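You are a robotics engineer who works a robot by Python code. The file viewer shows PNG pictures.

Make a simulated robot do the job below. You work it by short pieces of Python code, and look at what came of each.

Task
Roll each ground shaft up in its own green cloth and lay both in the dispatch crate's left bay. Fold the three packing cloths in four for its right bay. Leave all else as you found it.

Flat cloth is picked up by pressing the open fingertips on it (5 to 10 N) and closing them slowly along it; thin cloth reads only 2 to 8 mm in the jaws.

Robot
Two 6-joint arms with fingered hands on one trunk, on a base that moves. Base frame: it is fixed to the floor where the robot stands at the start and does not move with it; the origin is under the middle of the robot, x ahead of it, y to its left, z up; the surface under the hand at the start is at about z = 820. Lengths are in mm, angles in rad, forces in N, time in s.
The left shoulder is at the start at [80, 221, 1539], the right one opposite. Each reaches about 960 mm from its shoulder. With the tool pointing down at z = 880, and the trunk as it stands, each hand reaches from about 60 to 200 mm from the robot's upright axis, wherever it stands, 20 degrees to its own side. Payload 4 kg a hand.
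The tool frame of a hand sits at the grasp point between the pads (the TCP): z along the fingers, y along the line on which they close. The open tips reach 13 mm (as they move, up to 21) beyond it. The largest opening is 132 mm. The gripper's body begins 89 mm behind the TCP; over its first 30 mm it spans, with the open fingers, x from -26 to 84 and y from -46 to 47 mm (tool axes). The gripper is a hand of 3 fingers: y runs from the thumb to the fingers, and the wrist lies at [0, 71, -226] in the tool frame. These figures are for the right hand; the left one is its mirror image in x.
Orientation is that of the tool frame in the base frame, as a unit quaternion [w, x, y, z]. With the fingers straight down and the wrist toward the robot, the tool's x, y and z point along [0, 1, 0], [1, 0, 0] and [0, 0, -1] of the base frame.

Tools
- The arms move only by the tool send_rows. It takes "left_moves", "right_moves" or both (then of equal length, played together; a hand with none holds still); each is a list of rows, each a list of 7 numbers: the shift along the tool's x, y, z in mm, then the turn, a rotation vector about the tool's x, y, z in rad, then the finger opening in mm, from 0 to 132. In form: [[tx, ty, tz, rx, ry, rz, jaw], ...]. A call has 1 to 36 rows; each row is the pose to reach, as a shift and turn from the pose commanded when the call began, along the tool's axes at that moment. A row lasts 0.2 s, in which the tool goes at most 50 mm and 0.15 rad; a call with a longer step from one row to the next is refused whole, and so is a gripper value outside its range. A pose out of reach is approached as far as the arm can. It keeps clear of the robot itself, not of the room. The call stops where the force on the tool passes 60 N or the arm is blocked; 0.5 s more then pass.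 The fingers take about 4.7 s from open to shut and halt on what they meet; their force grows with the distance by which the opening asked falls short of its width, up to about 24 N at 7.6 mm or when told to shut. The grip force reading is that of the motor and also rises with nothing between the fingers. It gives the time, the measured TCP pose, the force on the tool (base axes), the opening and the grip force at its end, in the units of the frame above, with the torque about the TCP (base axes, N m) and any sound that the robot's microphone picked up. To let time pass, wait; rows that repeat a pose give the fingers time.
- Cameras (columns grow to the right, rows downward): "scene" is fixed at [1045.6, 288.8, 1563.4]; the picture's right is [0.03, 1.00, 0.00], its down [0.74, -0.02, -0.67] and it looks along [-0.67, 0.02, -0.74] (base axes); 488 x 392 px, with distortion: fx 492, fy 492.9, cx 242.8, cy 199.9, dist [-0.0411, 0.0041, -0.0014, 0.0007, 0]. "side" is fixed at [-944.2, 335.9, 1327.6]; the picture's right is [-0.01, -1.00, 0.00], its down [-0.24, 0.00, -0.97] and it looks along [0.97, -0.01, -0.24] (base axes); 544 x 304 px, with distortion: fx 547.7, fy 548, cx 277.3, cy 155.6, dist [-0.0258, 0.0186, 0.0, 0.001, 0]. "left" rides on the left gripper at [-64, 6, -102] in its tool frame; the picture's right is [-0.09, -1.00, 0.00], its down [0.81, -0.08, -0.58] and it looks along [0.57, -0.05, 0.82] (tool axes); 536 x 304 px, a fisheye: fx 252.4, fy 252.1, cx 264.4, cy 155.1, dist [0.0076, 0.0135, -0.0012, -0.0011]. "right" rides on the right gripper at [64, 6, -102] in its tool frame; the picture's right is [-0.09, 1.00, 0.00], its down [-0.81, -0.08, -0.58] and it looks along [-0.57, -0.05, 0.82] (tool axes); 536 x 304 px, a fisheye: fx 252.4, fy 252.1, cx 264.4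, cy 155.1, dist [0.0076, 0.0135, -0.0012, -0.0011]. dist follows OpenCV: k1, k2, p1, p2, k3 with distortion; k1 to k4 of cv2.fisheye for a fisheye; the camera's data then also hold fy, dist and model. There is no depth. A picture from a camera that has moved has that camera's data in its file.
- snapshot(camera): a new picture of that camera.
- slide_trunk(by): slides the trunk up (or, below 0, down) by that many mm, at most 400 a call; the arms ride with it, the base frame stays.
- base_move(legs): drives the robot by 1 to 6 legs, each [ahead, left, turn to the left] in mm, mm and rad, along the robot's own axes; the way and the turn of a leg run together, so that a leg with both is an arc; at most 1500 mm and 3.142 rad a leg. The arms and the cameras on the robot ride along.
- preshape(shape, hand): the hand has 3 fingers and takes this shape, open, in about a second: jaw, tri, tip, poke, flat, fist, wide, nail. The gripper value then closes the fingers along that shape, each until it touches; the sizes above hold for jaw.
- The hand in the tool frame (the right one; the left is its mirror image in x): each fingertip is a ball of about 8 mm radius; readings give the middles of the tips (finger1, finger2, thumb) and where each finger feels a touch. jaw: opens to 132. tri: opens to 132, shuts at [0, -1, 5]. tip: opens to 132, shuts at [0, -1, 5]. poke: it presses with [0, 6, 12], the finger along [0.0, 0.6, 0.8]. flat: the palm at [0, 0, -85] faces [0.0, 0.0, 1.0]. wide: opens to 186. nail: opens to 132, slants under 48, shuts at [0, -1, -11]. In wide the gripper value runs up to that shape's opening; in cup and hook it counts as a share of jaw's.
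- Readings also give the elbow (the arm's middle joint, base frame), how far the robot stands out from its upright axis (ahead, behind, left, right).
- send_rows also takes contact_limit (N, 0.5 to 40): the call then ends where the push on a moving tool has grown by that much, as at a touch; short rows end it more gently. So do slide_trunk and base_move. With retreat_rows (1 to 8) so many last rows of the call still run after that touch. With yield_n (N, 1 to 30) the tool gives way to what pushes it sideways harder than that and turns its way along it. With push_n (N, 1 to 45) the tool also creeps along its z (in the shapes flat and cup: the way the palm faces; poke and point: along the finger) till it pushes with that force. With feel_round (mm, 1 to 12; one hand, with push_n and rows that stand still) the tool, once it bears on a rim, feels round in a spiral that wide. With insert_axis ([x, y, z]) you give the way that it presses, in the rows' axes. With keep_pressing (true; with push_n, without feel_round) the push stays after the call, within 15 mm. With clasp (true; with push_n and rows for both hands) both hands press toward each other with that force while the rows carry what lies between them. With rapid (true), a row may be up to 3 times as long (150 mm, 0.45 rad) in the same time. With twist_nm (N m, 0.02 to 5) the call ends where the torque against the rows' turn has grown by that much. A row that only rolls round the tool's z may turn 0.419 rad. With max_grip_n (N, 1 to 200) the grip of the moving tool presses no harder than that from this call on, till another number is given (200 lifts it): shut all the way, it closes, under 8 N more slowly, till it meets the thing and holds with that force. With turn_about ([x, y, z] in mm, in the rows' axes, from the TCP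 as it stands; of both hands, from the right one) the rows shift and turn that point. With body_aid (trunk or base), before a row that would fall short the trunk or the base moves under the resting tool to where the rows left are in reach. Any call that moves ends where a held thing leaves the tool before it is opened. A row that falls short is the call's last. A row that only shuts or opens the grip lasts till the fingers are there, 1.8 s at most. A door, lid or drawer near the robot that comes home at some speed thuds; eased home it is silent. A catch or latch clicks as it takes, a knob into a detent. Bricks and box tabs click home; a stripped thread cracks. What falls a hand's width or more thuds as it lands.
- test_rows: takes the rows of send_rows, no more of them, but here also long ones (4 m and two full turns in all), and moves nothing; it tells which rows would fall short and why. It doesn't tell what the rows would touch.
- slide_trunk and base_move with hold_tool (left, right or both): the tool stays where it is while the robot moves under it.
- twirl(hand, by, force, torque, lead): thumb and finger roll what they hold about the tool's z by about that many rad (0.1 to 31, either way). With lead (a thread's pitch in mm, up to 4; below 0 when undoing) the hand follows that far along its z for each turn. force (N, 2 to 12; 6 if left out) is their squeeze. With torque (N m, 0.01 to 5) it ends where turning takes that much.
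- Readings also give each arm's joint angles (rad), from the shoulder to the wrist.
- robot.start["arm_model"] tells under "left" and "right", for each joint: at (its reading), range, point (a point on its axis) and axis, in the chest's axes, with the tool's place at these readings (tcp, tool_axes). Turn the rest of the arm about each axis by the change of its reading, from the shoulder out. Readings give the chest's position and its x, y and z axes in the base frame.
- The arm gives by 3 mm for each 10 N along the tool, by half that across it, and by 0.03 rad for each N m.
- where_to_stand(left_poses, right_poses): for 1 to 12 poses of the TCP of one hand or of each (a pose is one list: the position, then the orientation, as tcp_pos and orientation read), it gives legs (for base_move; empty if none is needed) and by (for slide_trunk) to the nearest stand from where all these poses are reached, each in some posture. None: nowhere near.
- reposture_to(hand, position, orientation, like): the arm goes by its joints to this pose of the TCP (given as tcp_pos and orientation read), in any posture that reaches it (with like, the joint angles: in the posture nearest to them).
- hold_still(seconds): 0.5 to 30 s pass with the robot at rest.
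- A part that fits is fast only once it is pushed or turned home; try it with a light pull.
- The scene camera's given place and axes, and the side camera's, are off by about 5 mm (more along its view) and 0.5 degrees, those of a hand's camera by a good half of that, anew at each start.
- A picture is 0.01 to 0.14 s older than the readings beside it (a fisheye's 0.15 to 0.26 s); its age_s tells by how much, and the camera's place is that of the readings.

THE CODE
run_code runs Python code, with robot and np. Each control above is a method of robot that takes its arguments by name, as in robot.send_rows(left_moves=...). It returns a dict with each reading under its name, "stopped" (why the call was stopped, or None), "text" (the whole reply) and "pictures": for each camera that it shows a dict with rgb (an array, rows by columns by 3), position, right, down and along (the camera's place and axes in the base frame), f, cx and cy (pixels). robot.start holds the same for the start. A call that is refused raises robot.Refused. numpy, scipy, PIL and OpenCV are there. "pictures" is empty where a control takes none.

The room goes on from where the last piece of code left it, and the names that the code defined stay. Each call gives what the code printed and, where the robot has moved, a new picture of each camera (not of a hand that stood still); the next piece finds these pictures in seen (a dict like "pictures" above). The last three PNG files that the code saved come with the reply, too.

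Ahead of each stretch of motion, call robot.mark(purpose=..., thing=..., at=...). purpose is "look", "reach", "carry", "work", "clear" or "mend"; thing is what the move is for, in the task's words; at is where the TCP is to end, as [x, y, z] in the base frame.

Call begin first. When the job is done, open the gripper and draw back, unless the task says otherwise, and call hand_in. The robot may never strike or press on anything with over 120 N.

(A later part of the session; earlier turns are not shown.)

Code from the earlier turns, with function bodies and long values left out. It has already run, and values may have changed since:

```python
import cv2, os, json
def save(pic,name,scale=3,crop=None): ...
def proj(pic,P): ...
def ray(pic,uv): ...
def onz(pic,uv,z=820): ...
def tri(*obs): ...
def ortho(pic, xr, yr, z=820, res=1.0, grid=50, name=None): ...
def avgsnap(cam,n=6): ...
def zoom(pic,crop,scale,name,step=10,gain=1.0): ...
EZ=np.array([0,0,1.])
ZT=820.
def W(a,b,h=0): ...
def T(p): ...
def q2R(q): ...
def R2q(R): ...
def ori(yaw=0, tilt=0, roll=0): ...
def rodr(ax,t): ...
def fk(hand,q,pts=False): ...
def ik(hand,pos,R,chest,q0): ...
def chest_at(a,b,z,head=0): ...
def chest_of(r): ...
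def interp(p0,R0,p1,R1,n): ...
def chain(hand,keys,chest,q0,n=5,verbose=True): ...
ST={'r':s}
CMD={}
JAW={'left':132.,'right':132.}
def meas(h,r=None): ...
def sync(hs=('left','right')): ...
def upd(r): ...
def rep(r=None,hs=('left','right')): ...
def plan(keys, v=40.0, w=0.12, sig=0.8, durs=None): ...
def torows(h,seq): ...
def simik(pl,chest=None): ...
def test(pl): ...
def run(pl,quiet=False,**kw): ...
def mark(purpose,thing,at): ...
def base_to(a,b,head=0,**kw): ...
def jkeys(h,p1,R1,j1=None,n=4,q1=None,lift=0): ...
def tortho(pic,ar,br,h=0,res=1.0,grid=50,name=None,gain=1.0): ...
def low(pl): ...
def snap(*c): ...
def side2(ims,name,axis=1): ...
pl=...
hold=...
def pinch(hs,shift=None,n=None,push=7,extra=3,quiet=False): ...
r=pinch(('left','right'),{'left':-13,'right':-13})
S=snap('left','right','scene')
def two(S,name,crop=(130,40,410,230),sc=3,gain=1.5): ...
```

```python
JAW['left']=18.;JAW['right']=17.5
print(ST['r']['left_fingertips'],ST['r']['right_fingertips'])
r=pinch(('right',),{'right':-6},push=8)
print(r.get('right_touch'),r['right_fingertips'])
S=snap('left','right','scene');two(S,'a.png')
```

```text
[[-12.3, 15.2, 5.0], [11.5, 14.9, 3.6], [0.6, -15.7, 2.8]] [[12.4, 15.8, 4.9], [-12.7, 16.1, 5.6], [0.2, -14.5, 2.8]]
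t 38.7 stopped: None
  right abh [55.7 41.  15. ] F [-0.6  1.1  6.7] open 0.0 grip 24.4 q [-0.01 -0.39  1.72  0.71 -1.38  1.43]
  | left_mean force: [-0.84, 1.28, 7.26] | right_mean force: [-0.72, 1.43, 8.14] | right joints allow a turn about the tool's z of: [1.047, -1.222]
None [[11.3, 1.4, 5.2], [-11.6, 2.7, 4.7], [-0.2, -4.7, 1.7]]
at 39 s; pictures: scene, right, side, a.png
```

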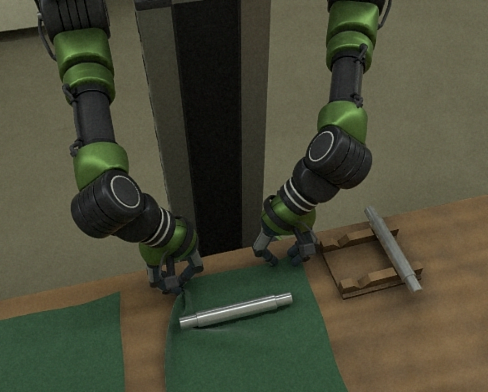

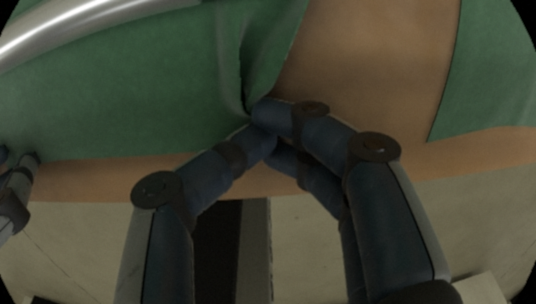

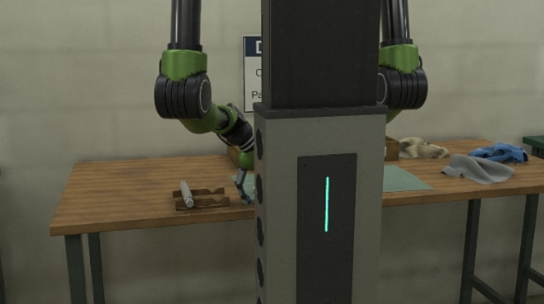

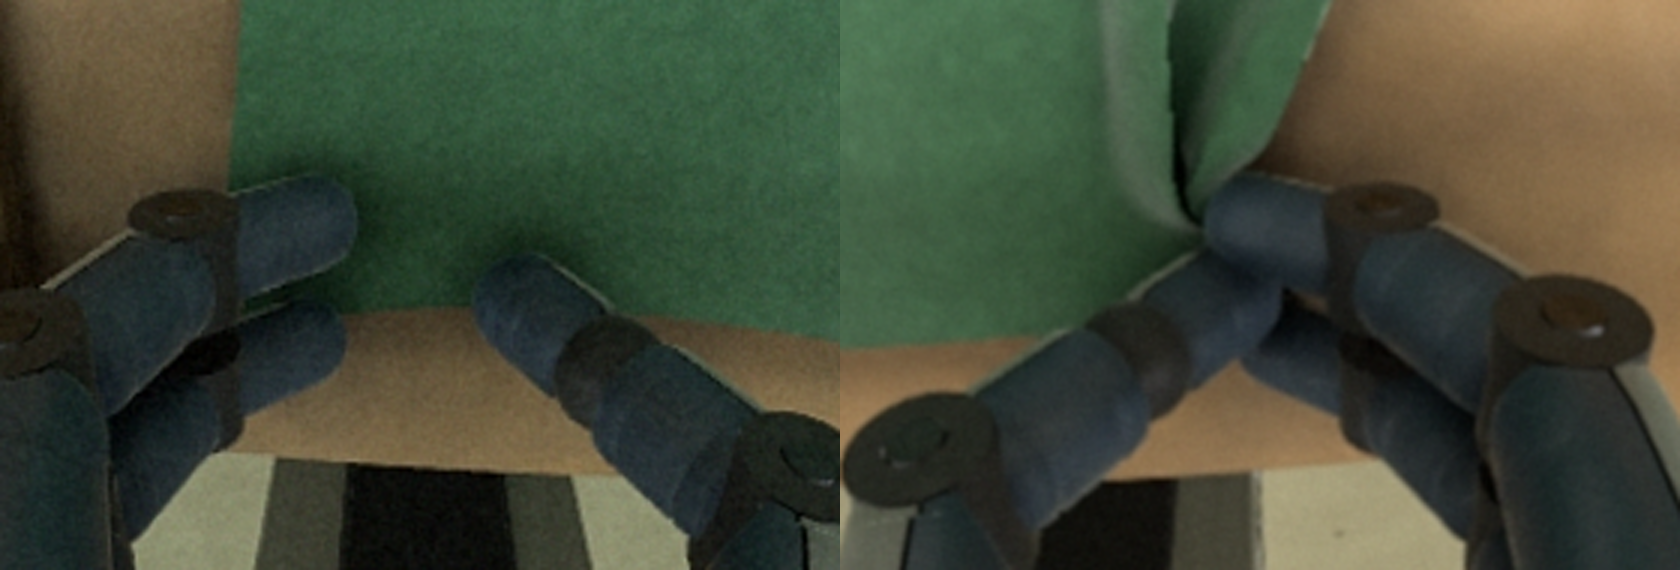

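```python
print(ST['r']['left_opening'],T(meas('left')[0]))
e=T(onz(S['left'],[(130+232/3,40+150/3),(130+240/3,40+10/3),(130+400/3,40+310/3),(130+650/3,40+318/3)],ZT+2));print(e.round(1))
be=e[0,1];CMD['left']=meas('left');JAW['left']=ST['r']['left_opening']
mark('mend','green cloth',W(57,be-27,15))
pl=plan({'left':[(CMD['left'][0]+EZ*6,ori(90),None),(W(57,be-27,21),ori(90),38),(W(57,be-27,18),ori(90),38)]},v=6,sig=.3)
r=run(pl)
r=run(hold(('left',),6),push_n=9)
S=snap('left','right','scene');two(S,'a.png');print(r['left_fingertips'])
```

```text
20.2 [ 53.31921758 236.36282325  15.1       ]
[[ 72.7 266.2   2. ]
 [ 95.9 265.1   2. ]
 [ 44.4 236.3   2. ]
 [ 47.  189.6   2. ]]
t 41.1 stopped: None
  left abh [ 56.8 240.1  15.2] F [-1.3  0.6  1.8] open 39.0 grip 0.0 q [-0.43 -0.33  1.68  0.7  -1.14  1.76]
  | left joints allow a turn about the tool's z of: [1.571, -0.698]
t 43.0 stopped: None
  left abh [ 57.  239.6  15.1] F [-2.1  1.5  9.1] open 37.5 grip 0.1 q [-0.43 -0.33  1.68  0.7  -1.14  1.76]
  | left_mean force: [-2.16, 0.28, 7.97] | right_mean force: [-0.36, 0.49, 5.53] | left joints allow a turn about the tool's z of: [1.571, -0.698]
[[-11.6, 27.4, 5.7], [12.5, 27.0, 4.9], [0.0, -27.7, 4.8]]
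at 43 s; pictures: scene, left, side, a.png
```

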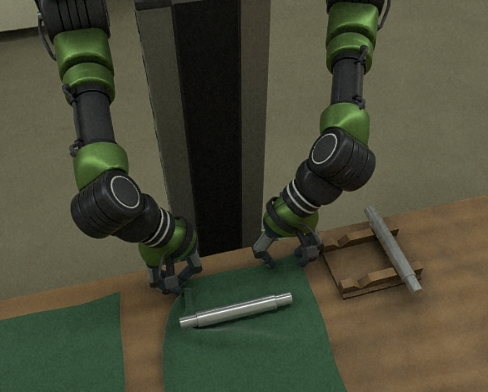

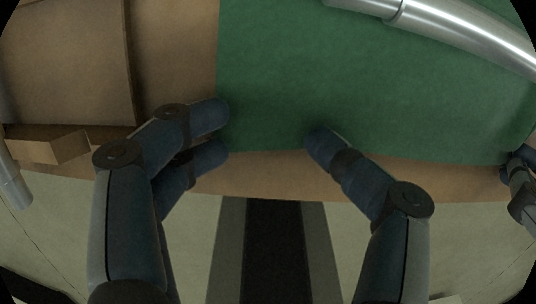

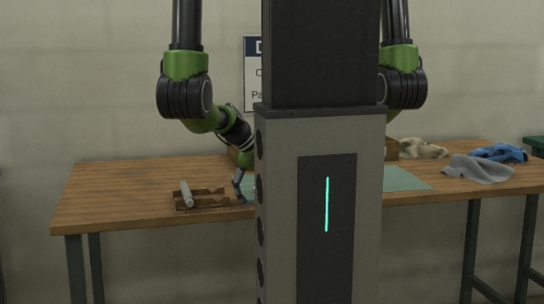

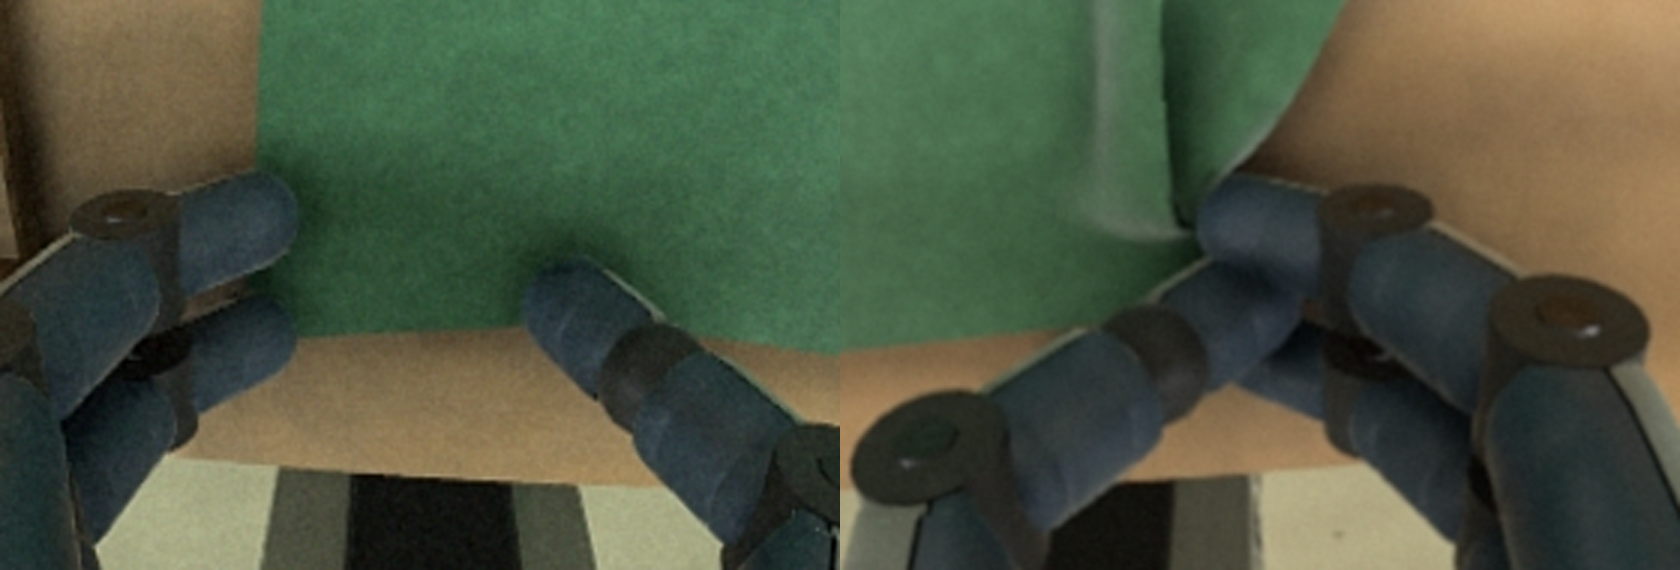

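```python
r=pinch(('left',),{'left':-15},push=9)
print(r.get('left_touch'),r['left_fingertips'])
S=snap('left','right','scene');two(S,'a.png')
```

```text
t 45.7 stopped: None
  left abh [ 58.3 224.7  11.3] F [-0.7  2.7  8. ] open 9.2 grip 24.4 q [-0.48 -0.3   1.65  0.7  -1.09  1.8 ]
  | left_mean force: [-1.27, 2.5, 8.81] | right_mean force: [0.13, -0.36, 3.6] | left joints allow a turn about the tool's z of: [1.745, -0.698]
None [[-11.8, 7.0, 2.2], [12.4, 4.0, 2.2], [0.1, -5.4, -0.3]]
at 46 s; pictures: scene, left, side, a.png
```

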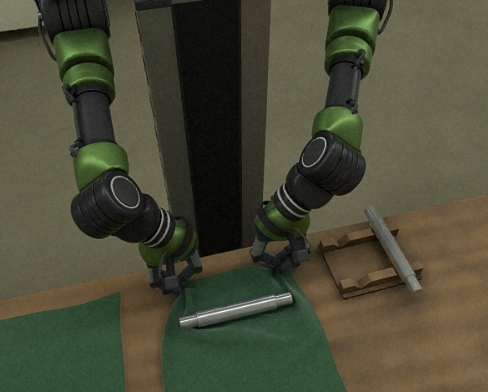

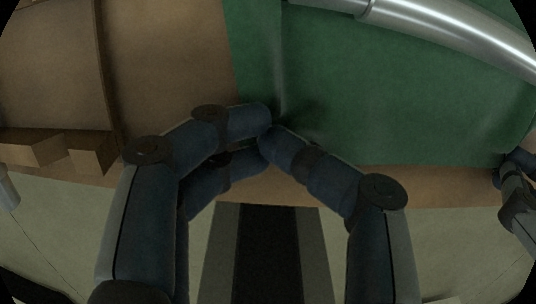

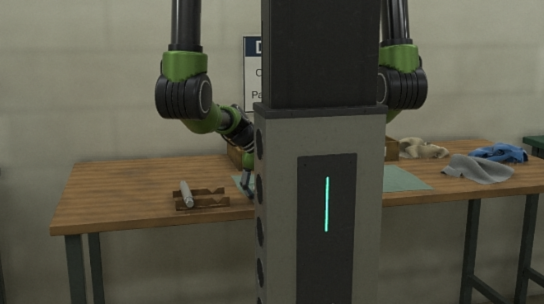

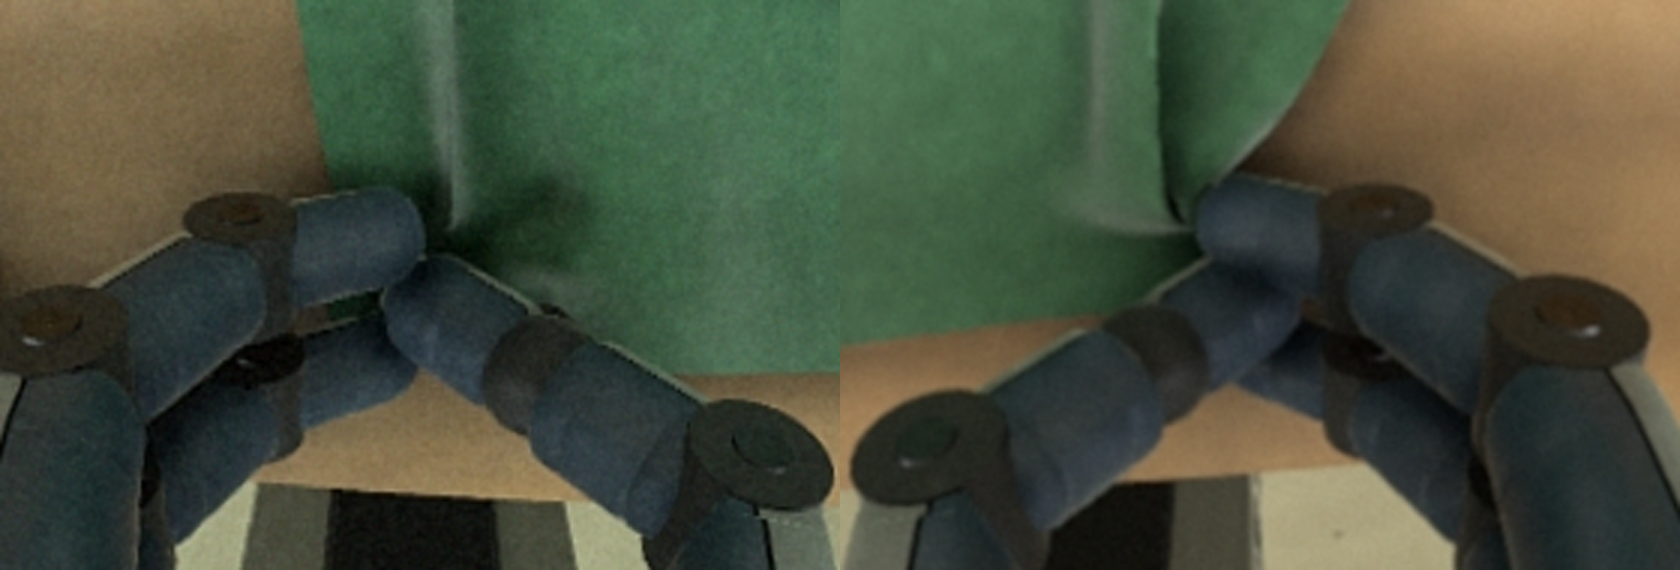

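```python
def syncF(hs):
    for h in hs:
        p,R=meas(h);F=np.array(ST['r'][h+'_contact_force']);Ft=R.T@F
        CMD[h]=(p-R@(Ft*np.array([.15,.15,.3])),R)
syncF(('left','right'))
mark('work','green cloth',W(156,225,40))
bl,br=225,41
pl=plan({'left':[(W(64,bl,30),ori(90)),(W(83,bl,52),ori(90)),(W(105,bl,64),ori(90))],
         'right':[(W(63,br,30),ori(-90)),(W(82,br,52),ori(-90)),(W(105,br,64),ori(-90))]},v=10,sig=.6)
r=run(pl)
S=snap('left','right','scene');two(S,'a.png',crop=(60,0,476,260),sc=2);zoom(S['scene'],(130,220,350,392),6,'b.png',gain=1.5,step=20)
```

```text
t 49.0 stopped: None
  left abh [104.5 224.9  62.9] F [-1.   0.9 -0.9] open 7.8 grip 23.8 q [-0.41 -0.23  1.75  0.67 -1.28  1.86]
  right abh [105.6  40.7  63.5] F [-0.6  0.1 -0.4] open 0.0 grip 24.1 q [-0.01 -0.3   1.8   0.7  -1.52  1.54]
  | left joints allow a turn about the tool's z of: [1.222, -0.873] | right joints allow a turn about the tool's z of: [1.222, -0.873]
at 49 s; pictures: scene, right, left, side, a.png, b.png
```

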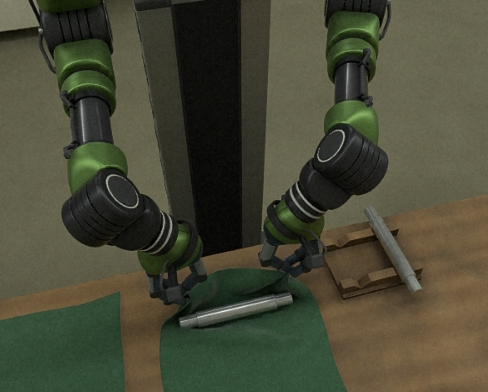

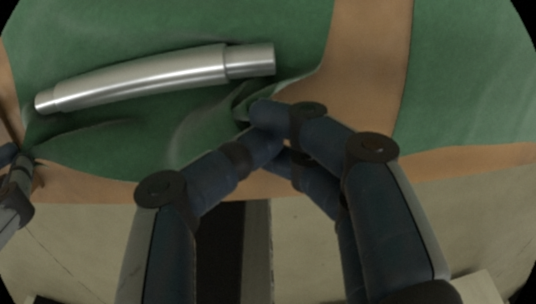

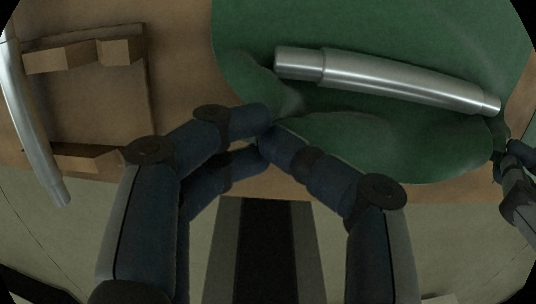

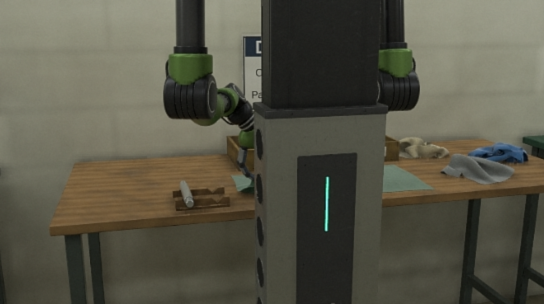

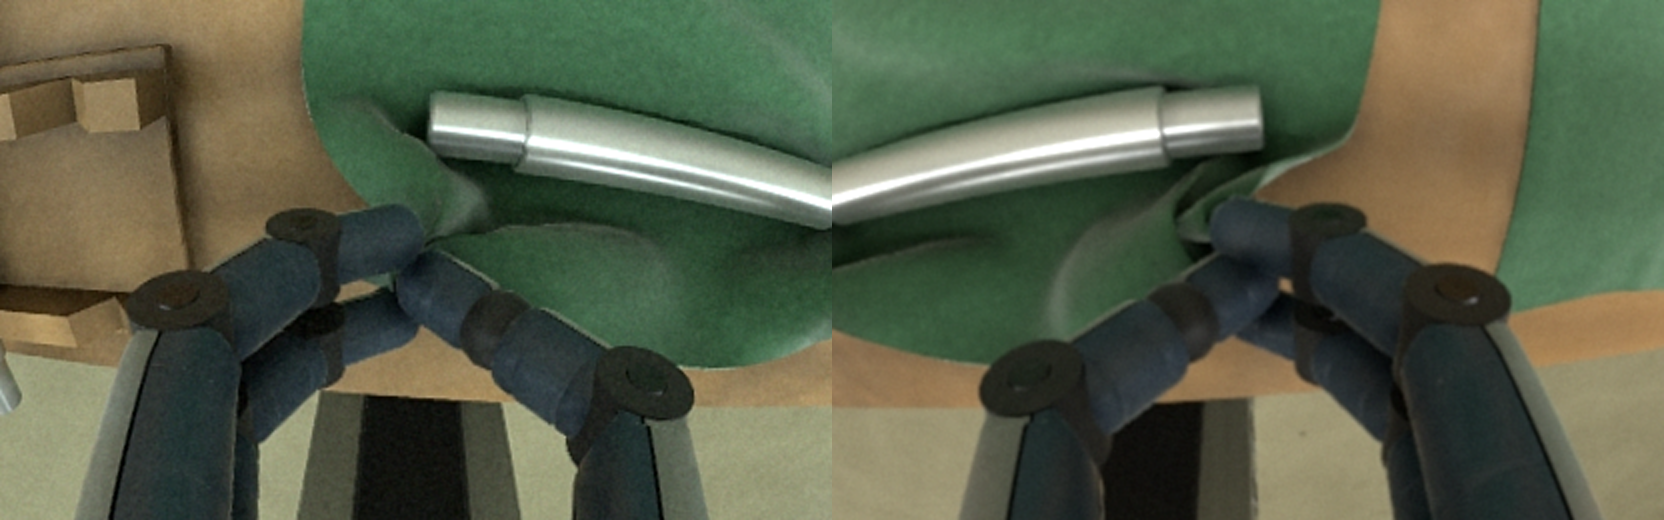

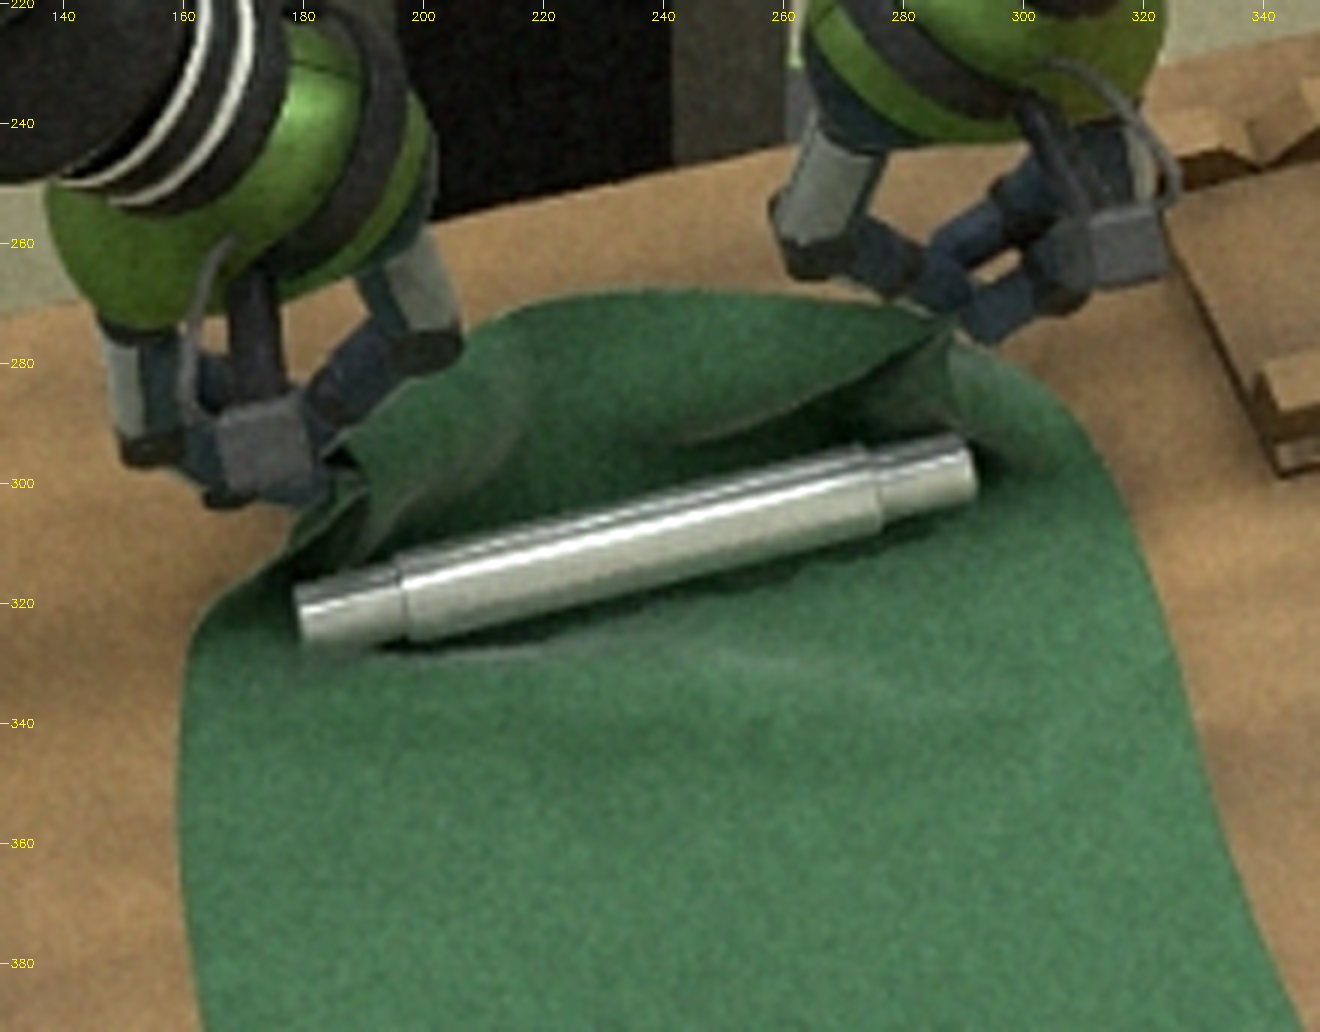

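```python
pl=plan({'left':[(W(122,237,68),ori(90)),(W(145,239,58),ori(90)),(W(158,239,42),ori(90))],
         'right':[(W(122,29,68),ori(-90)),(W(145,27,58),ori(-90)),(W(158,27,42),ori(-90))]},v=8,sig=.6)
r=run(pl)
S=snap('left','right','scene');two(S,'a.png',crop=(60,0,476,260),sc=2);zoom(S['scene'],(130,220,350,392),6,'b.png',gain=1.5,step=20)
```

```text
t 51.9 stopped: None
  left abh [156.9 239.6  40.9] F [-1.1  0.1 -0.5] open 6.2 grip 24.3 q [-0.3  -0.11  1.57  0.69 -1.3   1.74]
  right abh [157.9  26.6  41.3] F [-0.3  0.8  0.4] open 0.0 grip 24.2 q [ 0.04 -0.15  1.61  0.7  -1.51  1.48]
  | left joints allow a turn about the tool's z of: [1.222, -0.873] | right joints allow a turn about the tool's z of: [1.222, -0.873]
at 52 s; pictures: scene, right, left, side, a.png, b.png
```

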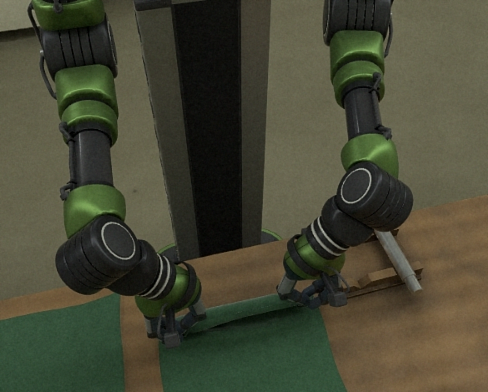

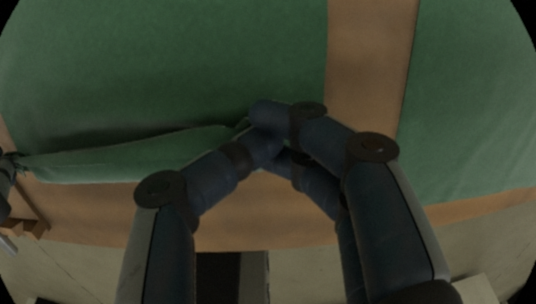

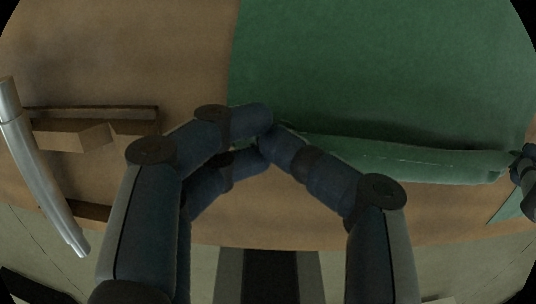

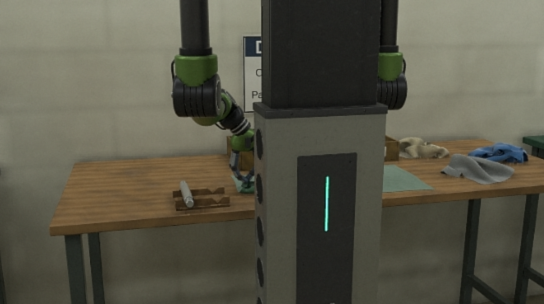

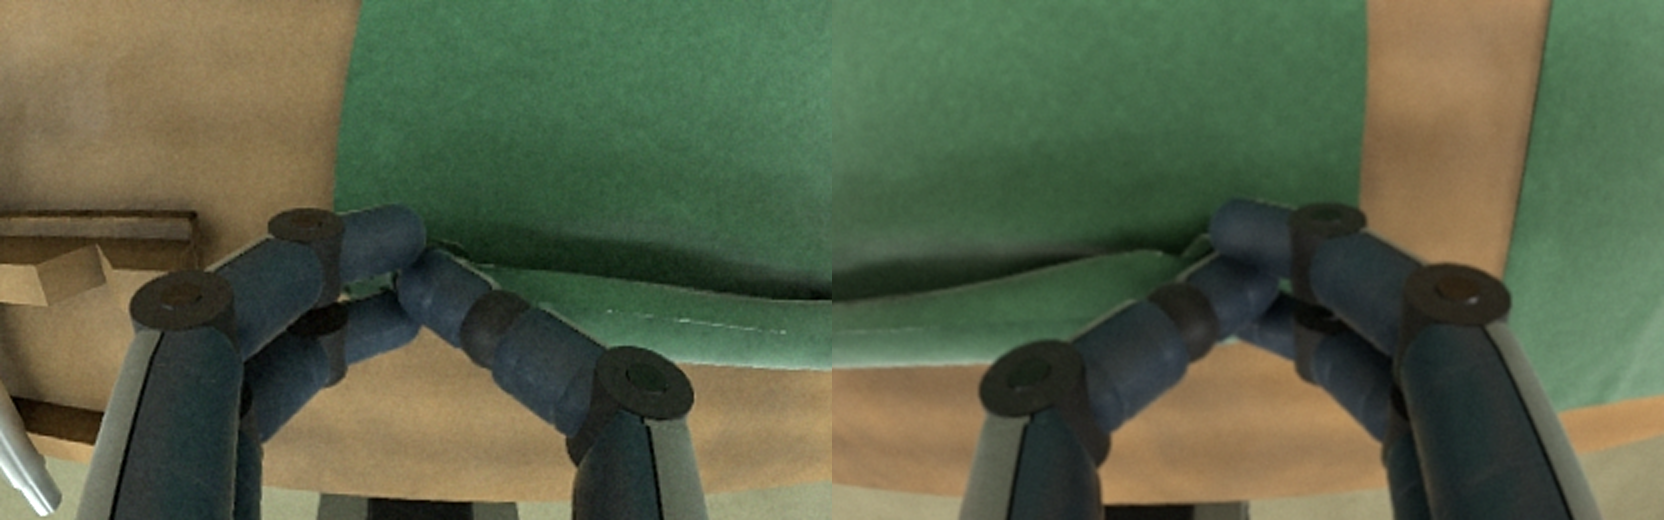

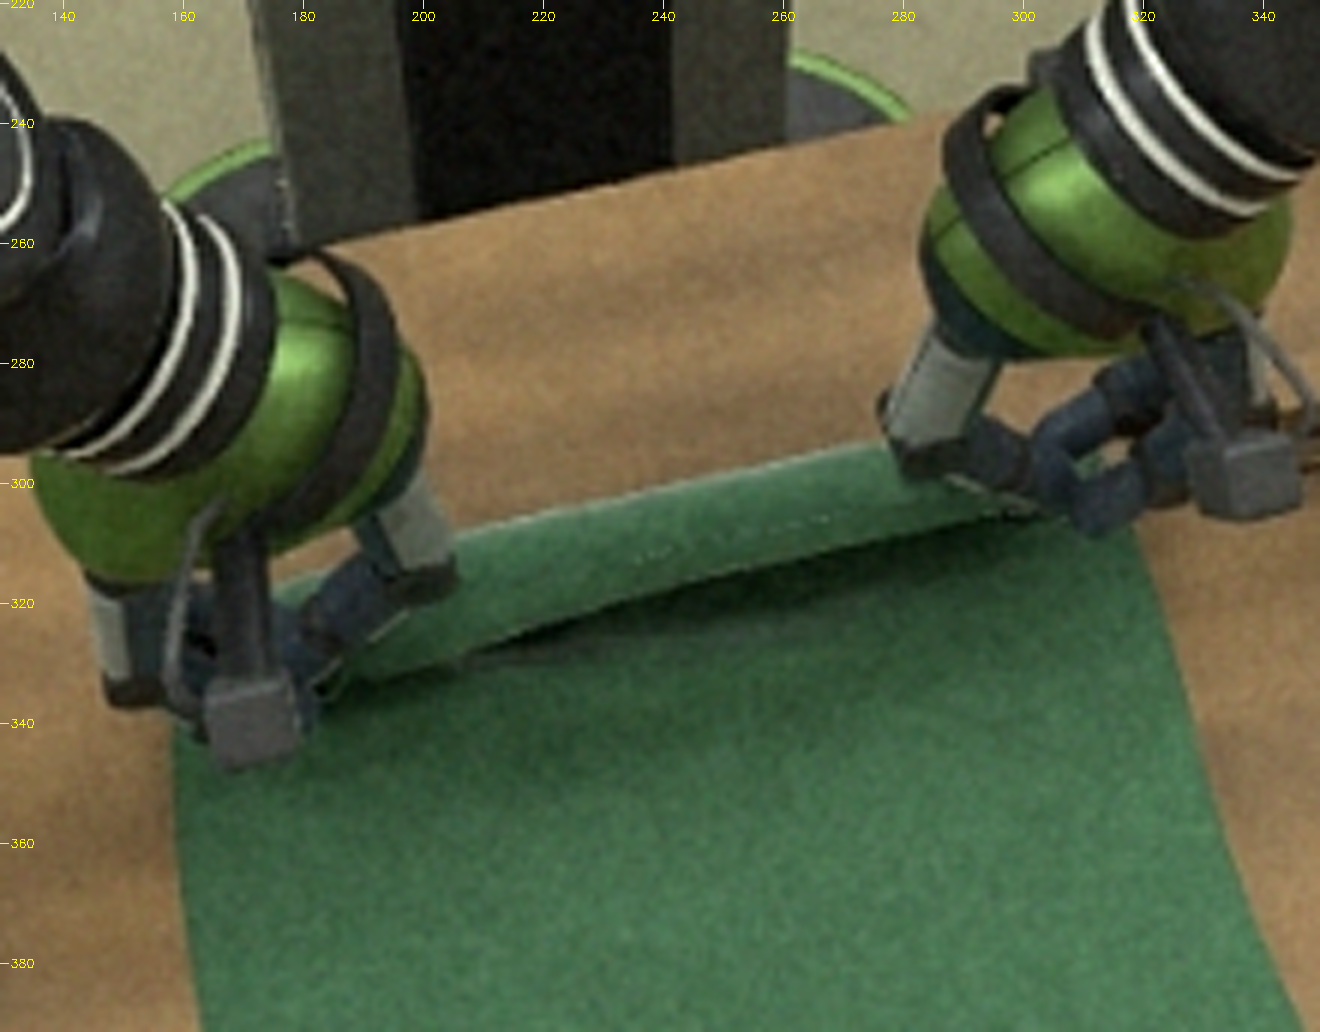

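```python
for h in(20,28): print(h,'scene back/edge/front',T(onz(S['scene'],[(240,301),(240,311),(240,317)],ZT+h)).round().tolist(),'left cam',T(onz(S['left'],[(430,183),(430,162),(430,147)],ZT+h)).round().tolist())
pl=plan({'left':[(W(166,243,32),ori(90)),(W(167,244,23),ori(90))],
         'right':[(W(166,23,32),ori(-90)),(W(167,22,23),ori(-90))]},v=5,sig=.6)
r=run(pl,contact_limit=6)
S=snap('left','right','scene');two(S,'a.png',crop=(60,0,476,260),sc=2);zoom(S['scene'],(130,220,350,392),6,'b.png',gain=1.5,step=20)
```

```text
20 scene back/edge/front [[118.0, 145.0, 20.0], [136.0, 140.0, 20.0], [147.0, 137.0, 20.0]] left cam [[120.0, 110.0, 20.0], [139.0, 121.0, 20.0], [151.0, 127.0, 20.0]]
28 scene back/edge/front [[122.0, 144.0, 28.0], [140.0, 139.0, 28.0], [151.0, 136.0, 28.0]] left cam [[126.0, 118.0, 28.0], [144.0, 129.0, 28.0], [156.0, 135.0, 28.0]]
t 53.7 stopped: None
  left abh [166.1 244.2  21.7] F [-0.9 -0.6  0.5] open 4.8 grip 24.5 q [-0.28 -0.07  1.48  0.7  -1.27  1.68]
  right abh [167.   21.9  22.6] F [-0.2  0.3  0.1] open 0.0 grip 24.3 q [ 0.05 -0.11  1.52  0.7  -1.48  1.43]
  | left joints allow a turn about the tool's z of: [1.571, -0.873] | right joints allow a turn about the tool's z of: [1.222, -1.047]
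at 54 s; pictures: scene, right, left, side, a.png, b.png
```

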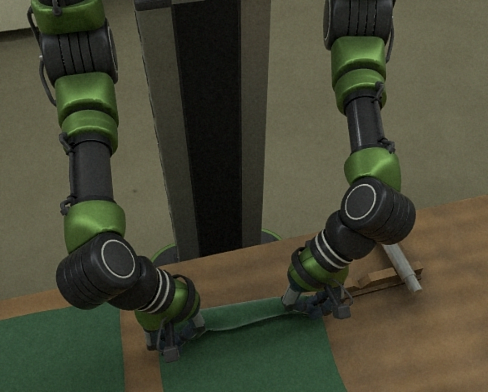

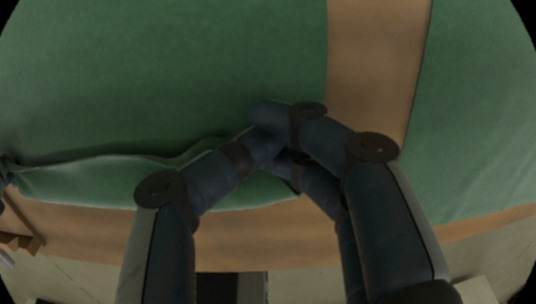

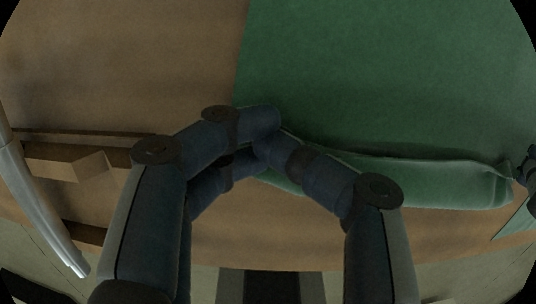

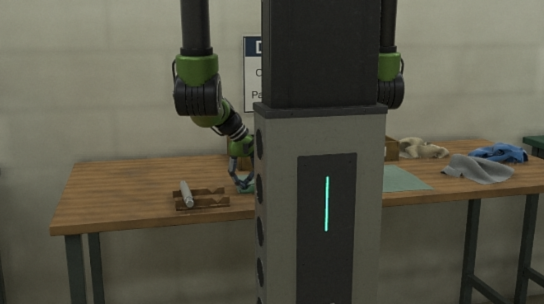

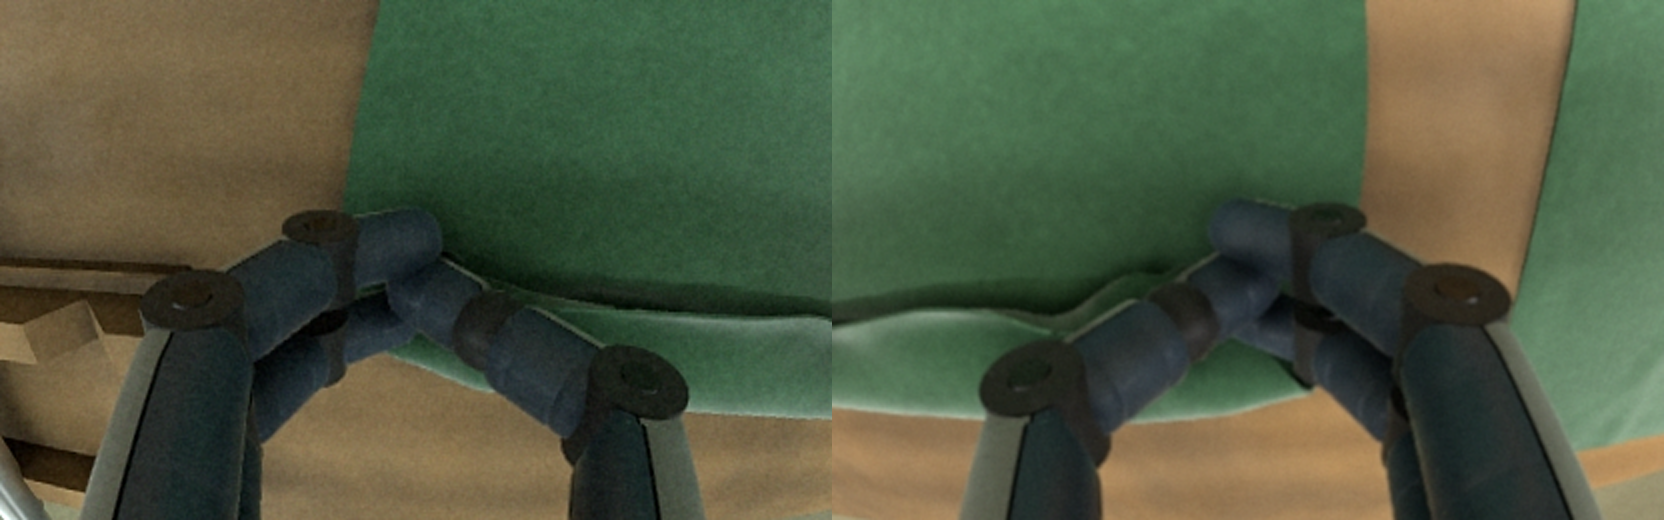

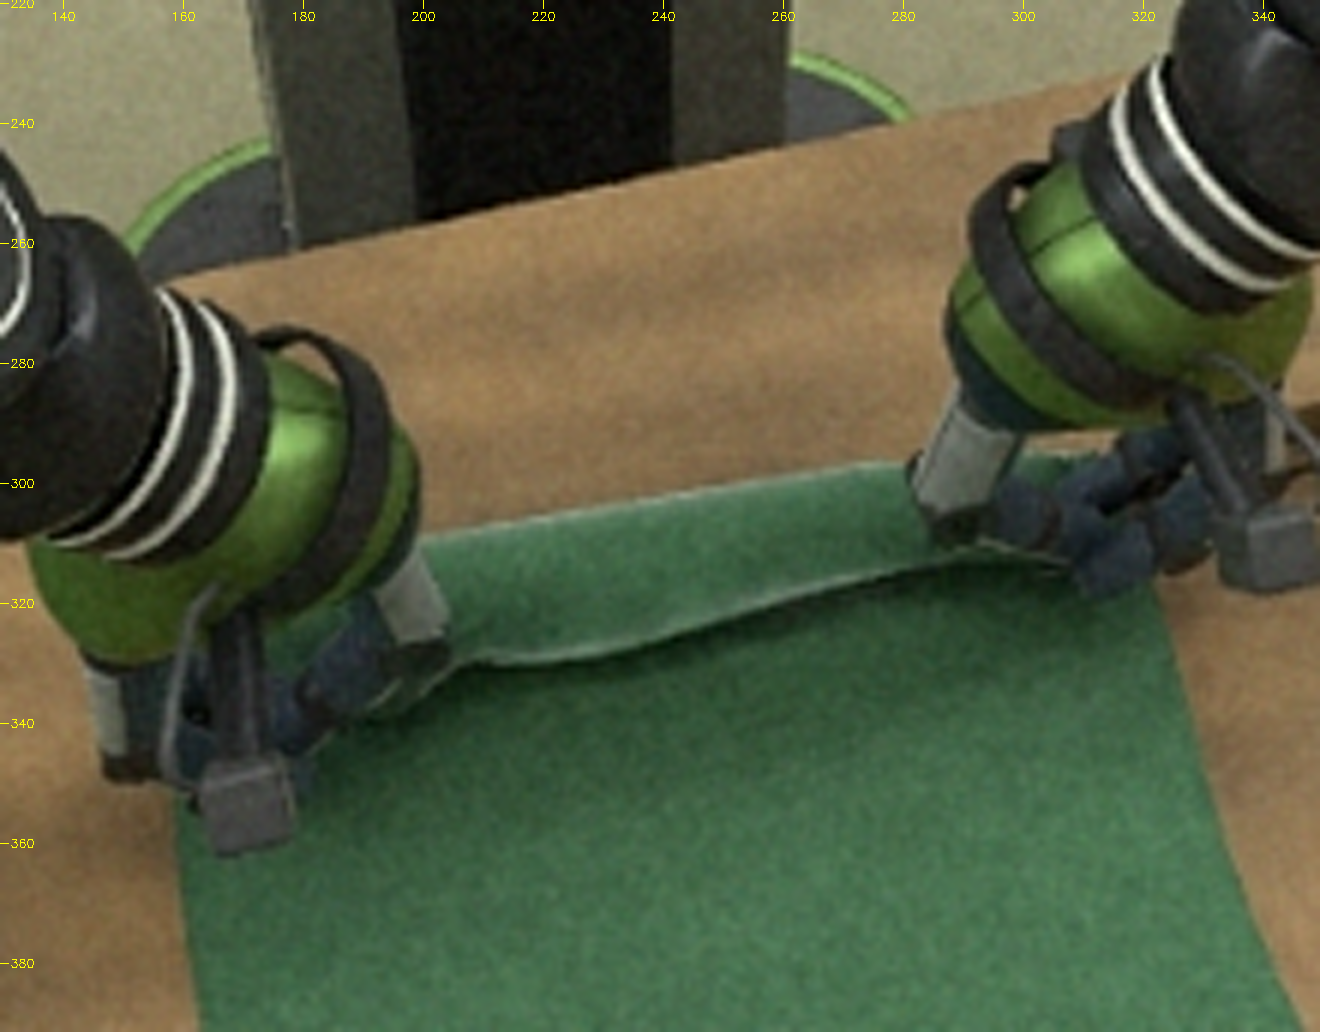

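```python
mark('clear','green cloth',W(175,262,75))
pl=plan({'left':[(W(167,247,22),ori(90),16),(W(170,254,26),ori(90),32),(W(172,262,75),ori(90),45)],
         'right':[(W(167,19,22),ori(-90),16),(W(170,12,26),ori(-90),32),(W(172,4,75),ori(-90),45)]},v=[5,5,18],sig=.5)
r=run(pl)
S=snap('left','right','scene');two(S,'a.png',crop=(60,0,476,260),sc=2);zoom(S['scene'],(130,220,350,392),6,'b.png',gain=1.5,step=20)
for h in('left','right'):
    for cz in(1539,1400):
        ch=chest_of(ST['r']);ch[0][2]=cz;print(h,cz)
        sg=1 if h=='left' else -1
        keys=[('now',*CMD[h]),('mid',W(140,132+sg*60,120),ori(sg*30,40)),('T0',W(125,132,78),ori(0,88)),('T1',W(300,132,78),ori(0,88)),('T2',W(350,132,78),ori(0,88))]
        chain(h,keys,ch,ST['r'][h+'_joint angles'])
```

```text
t 61.6 stopped: None
  left abh [170.8 262.6  73.6] F [-0.5  0.6 -1.6] open 44.5 grip 0.0 q [-0.23 -0.1   1.66  0.69 -1.42  1.74]
  right abh [172.5   3.3  74.5] F [-0.1  0.2 -0.4] open 44.5 grip 0.1 q [ 0.1  -0.12  1.68  0.69 -1.63  1.48]
  | left joints allow a turn about the tool's z of: [1.047, -1.047] | right joints allow a turn about the tool's z of: [1.396, -0.698]
left 1539
   ('now', 0, 0, 0.59, [-0.22, -0.09, 1.65, 0.69, -1.42, 1.74])
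   ('mid', 0, 0, 0.34, [-0.86, -0.1, 1.76, 0.0, -1.67, 1.39])
   ('T0', 0, 0, 0.53, [-1.34, -0.11, 1.22, -0.94, -1.1, 1.79])
   ('T1', 0, 0, 0.92, [-0.86, 0.13, 0.95, -1.0, -0.73, 1.52])
   ('T2', 0, 0, 0.75, [-0.76, 0.25, 0.78, -1.04, -0.63, 1.52])
left 1400
   ('now', 0, 0, 0.27, [-0.22, -0.06, 2.03, 0.69, -1.73, 1.99])
   ('mid', 12, 12, 0.0, [-0.87, -0.06, 2.12, -0.01, -2.01, 1.39])
   ('T0', 0, 0, 0.53, [-1.34, -0.25, 1.78, -0.83, -1.37, 1.44])
   ('T1', 0, 0, 0.97, [-0.85, -0.03, 1.57, -0.71, -1.04, 1.07])
   ('T2', 0, 0, 1.04, [-0.76, 0.06, 1.46, -0.67, -0.97, 0.99])
right 1539
   ('now', 0, 0, 0.38, [0.1, -0.11, 1.67, 0.69, -1.63, 1.49])
   ('mid', 0, 0, 0.36, [-0.59, -0.3, 1.94, 0.0, -1.65, 1.11])
   ('T0', 0, 0, 0.68, [-1.19, -0.38, 1.44, -0.99, -0.97, 1.75])
   ('T1', 0, 0, 1.06, [-0.6, -0.1, 1.2, -0.91, -0.56, 1.25])
   ('T2', 0, 0, 1.04, [-0.51, 0.02, 1.08, -0.88, -0.5, 1.18])
right 1400
   ('now', 0, 0, 0.07, [0.1, -0.08, 2.05, 0.75, -1.94, 1.76])
   ('mid', 10, 10, 0.0, [-0.59, -0.26, 2.31, -0.01, -2.01, 1.11])
   ('T0', 0, 0, 0.59, [-1.19, -0.53, 1.97, -0.83, -1.2, 1.41])
   ('T1', 0, 0, 0.8, [-0.6, -0.23, 1.76, -0.57, -0.88, 0.82])
   ('T2', 0, 0, 0.9, [-0.51, -0.12, 1.66, -0.51, -0.84, 0.72])
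at 62 s; pictures: scene, right, left, side, a.png, b.png
```

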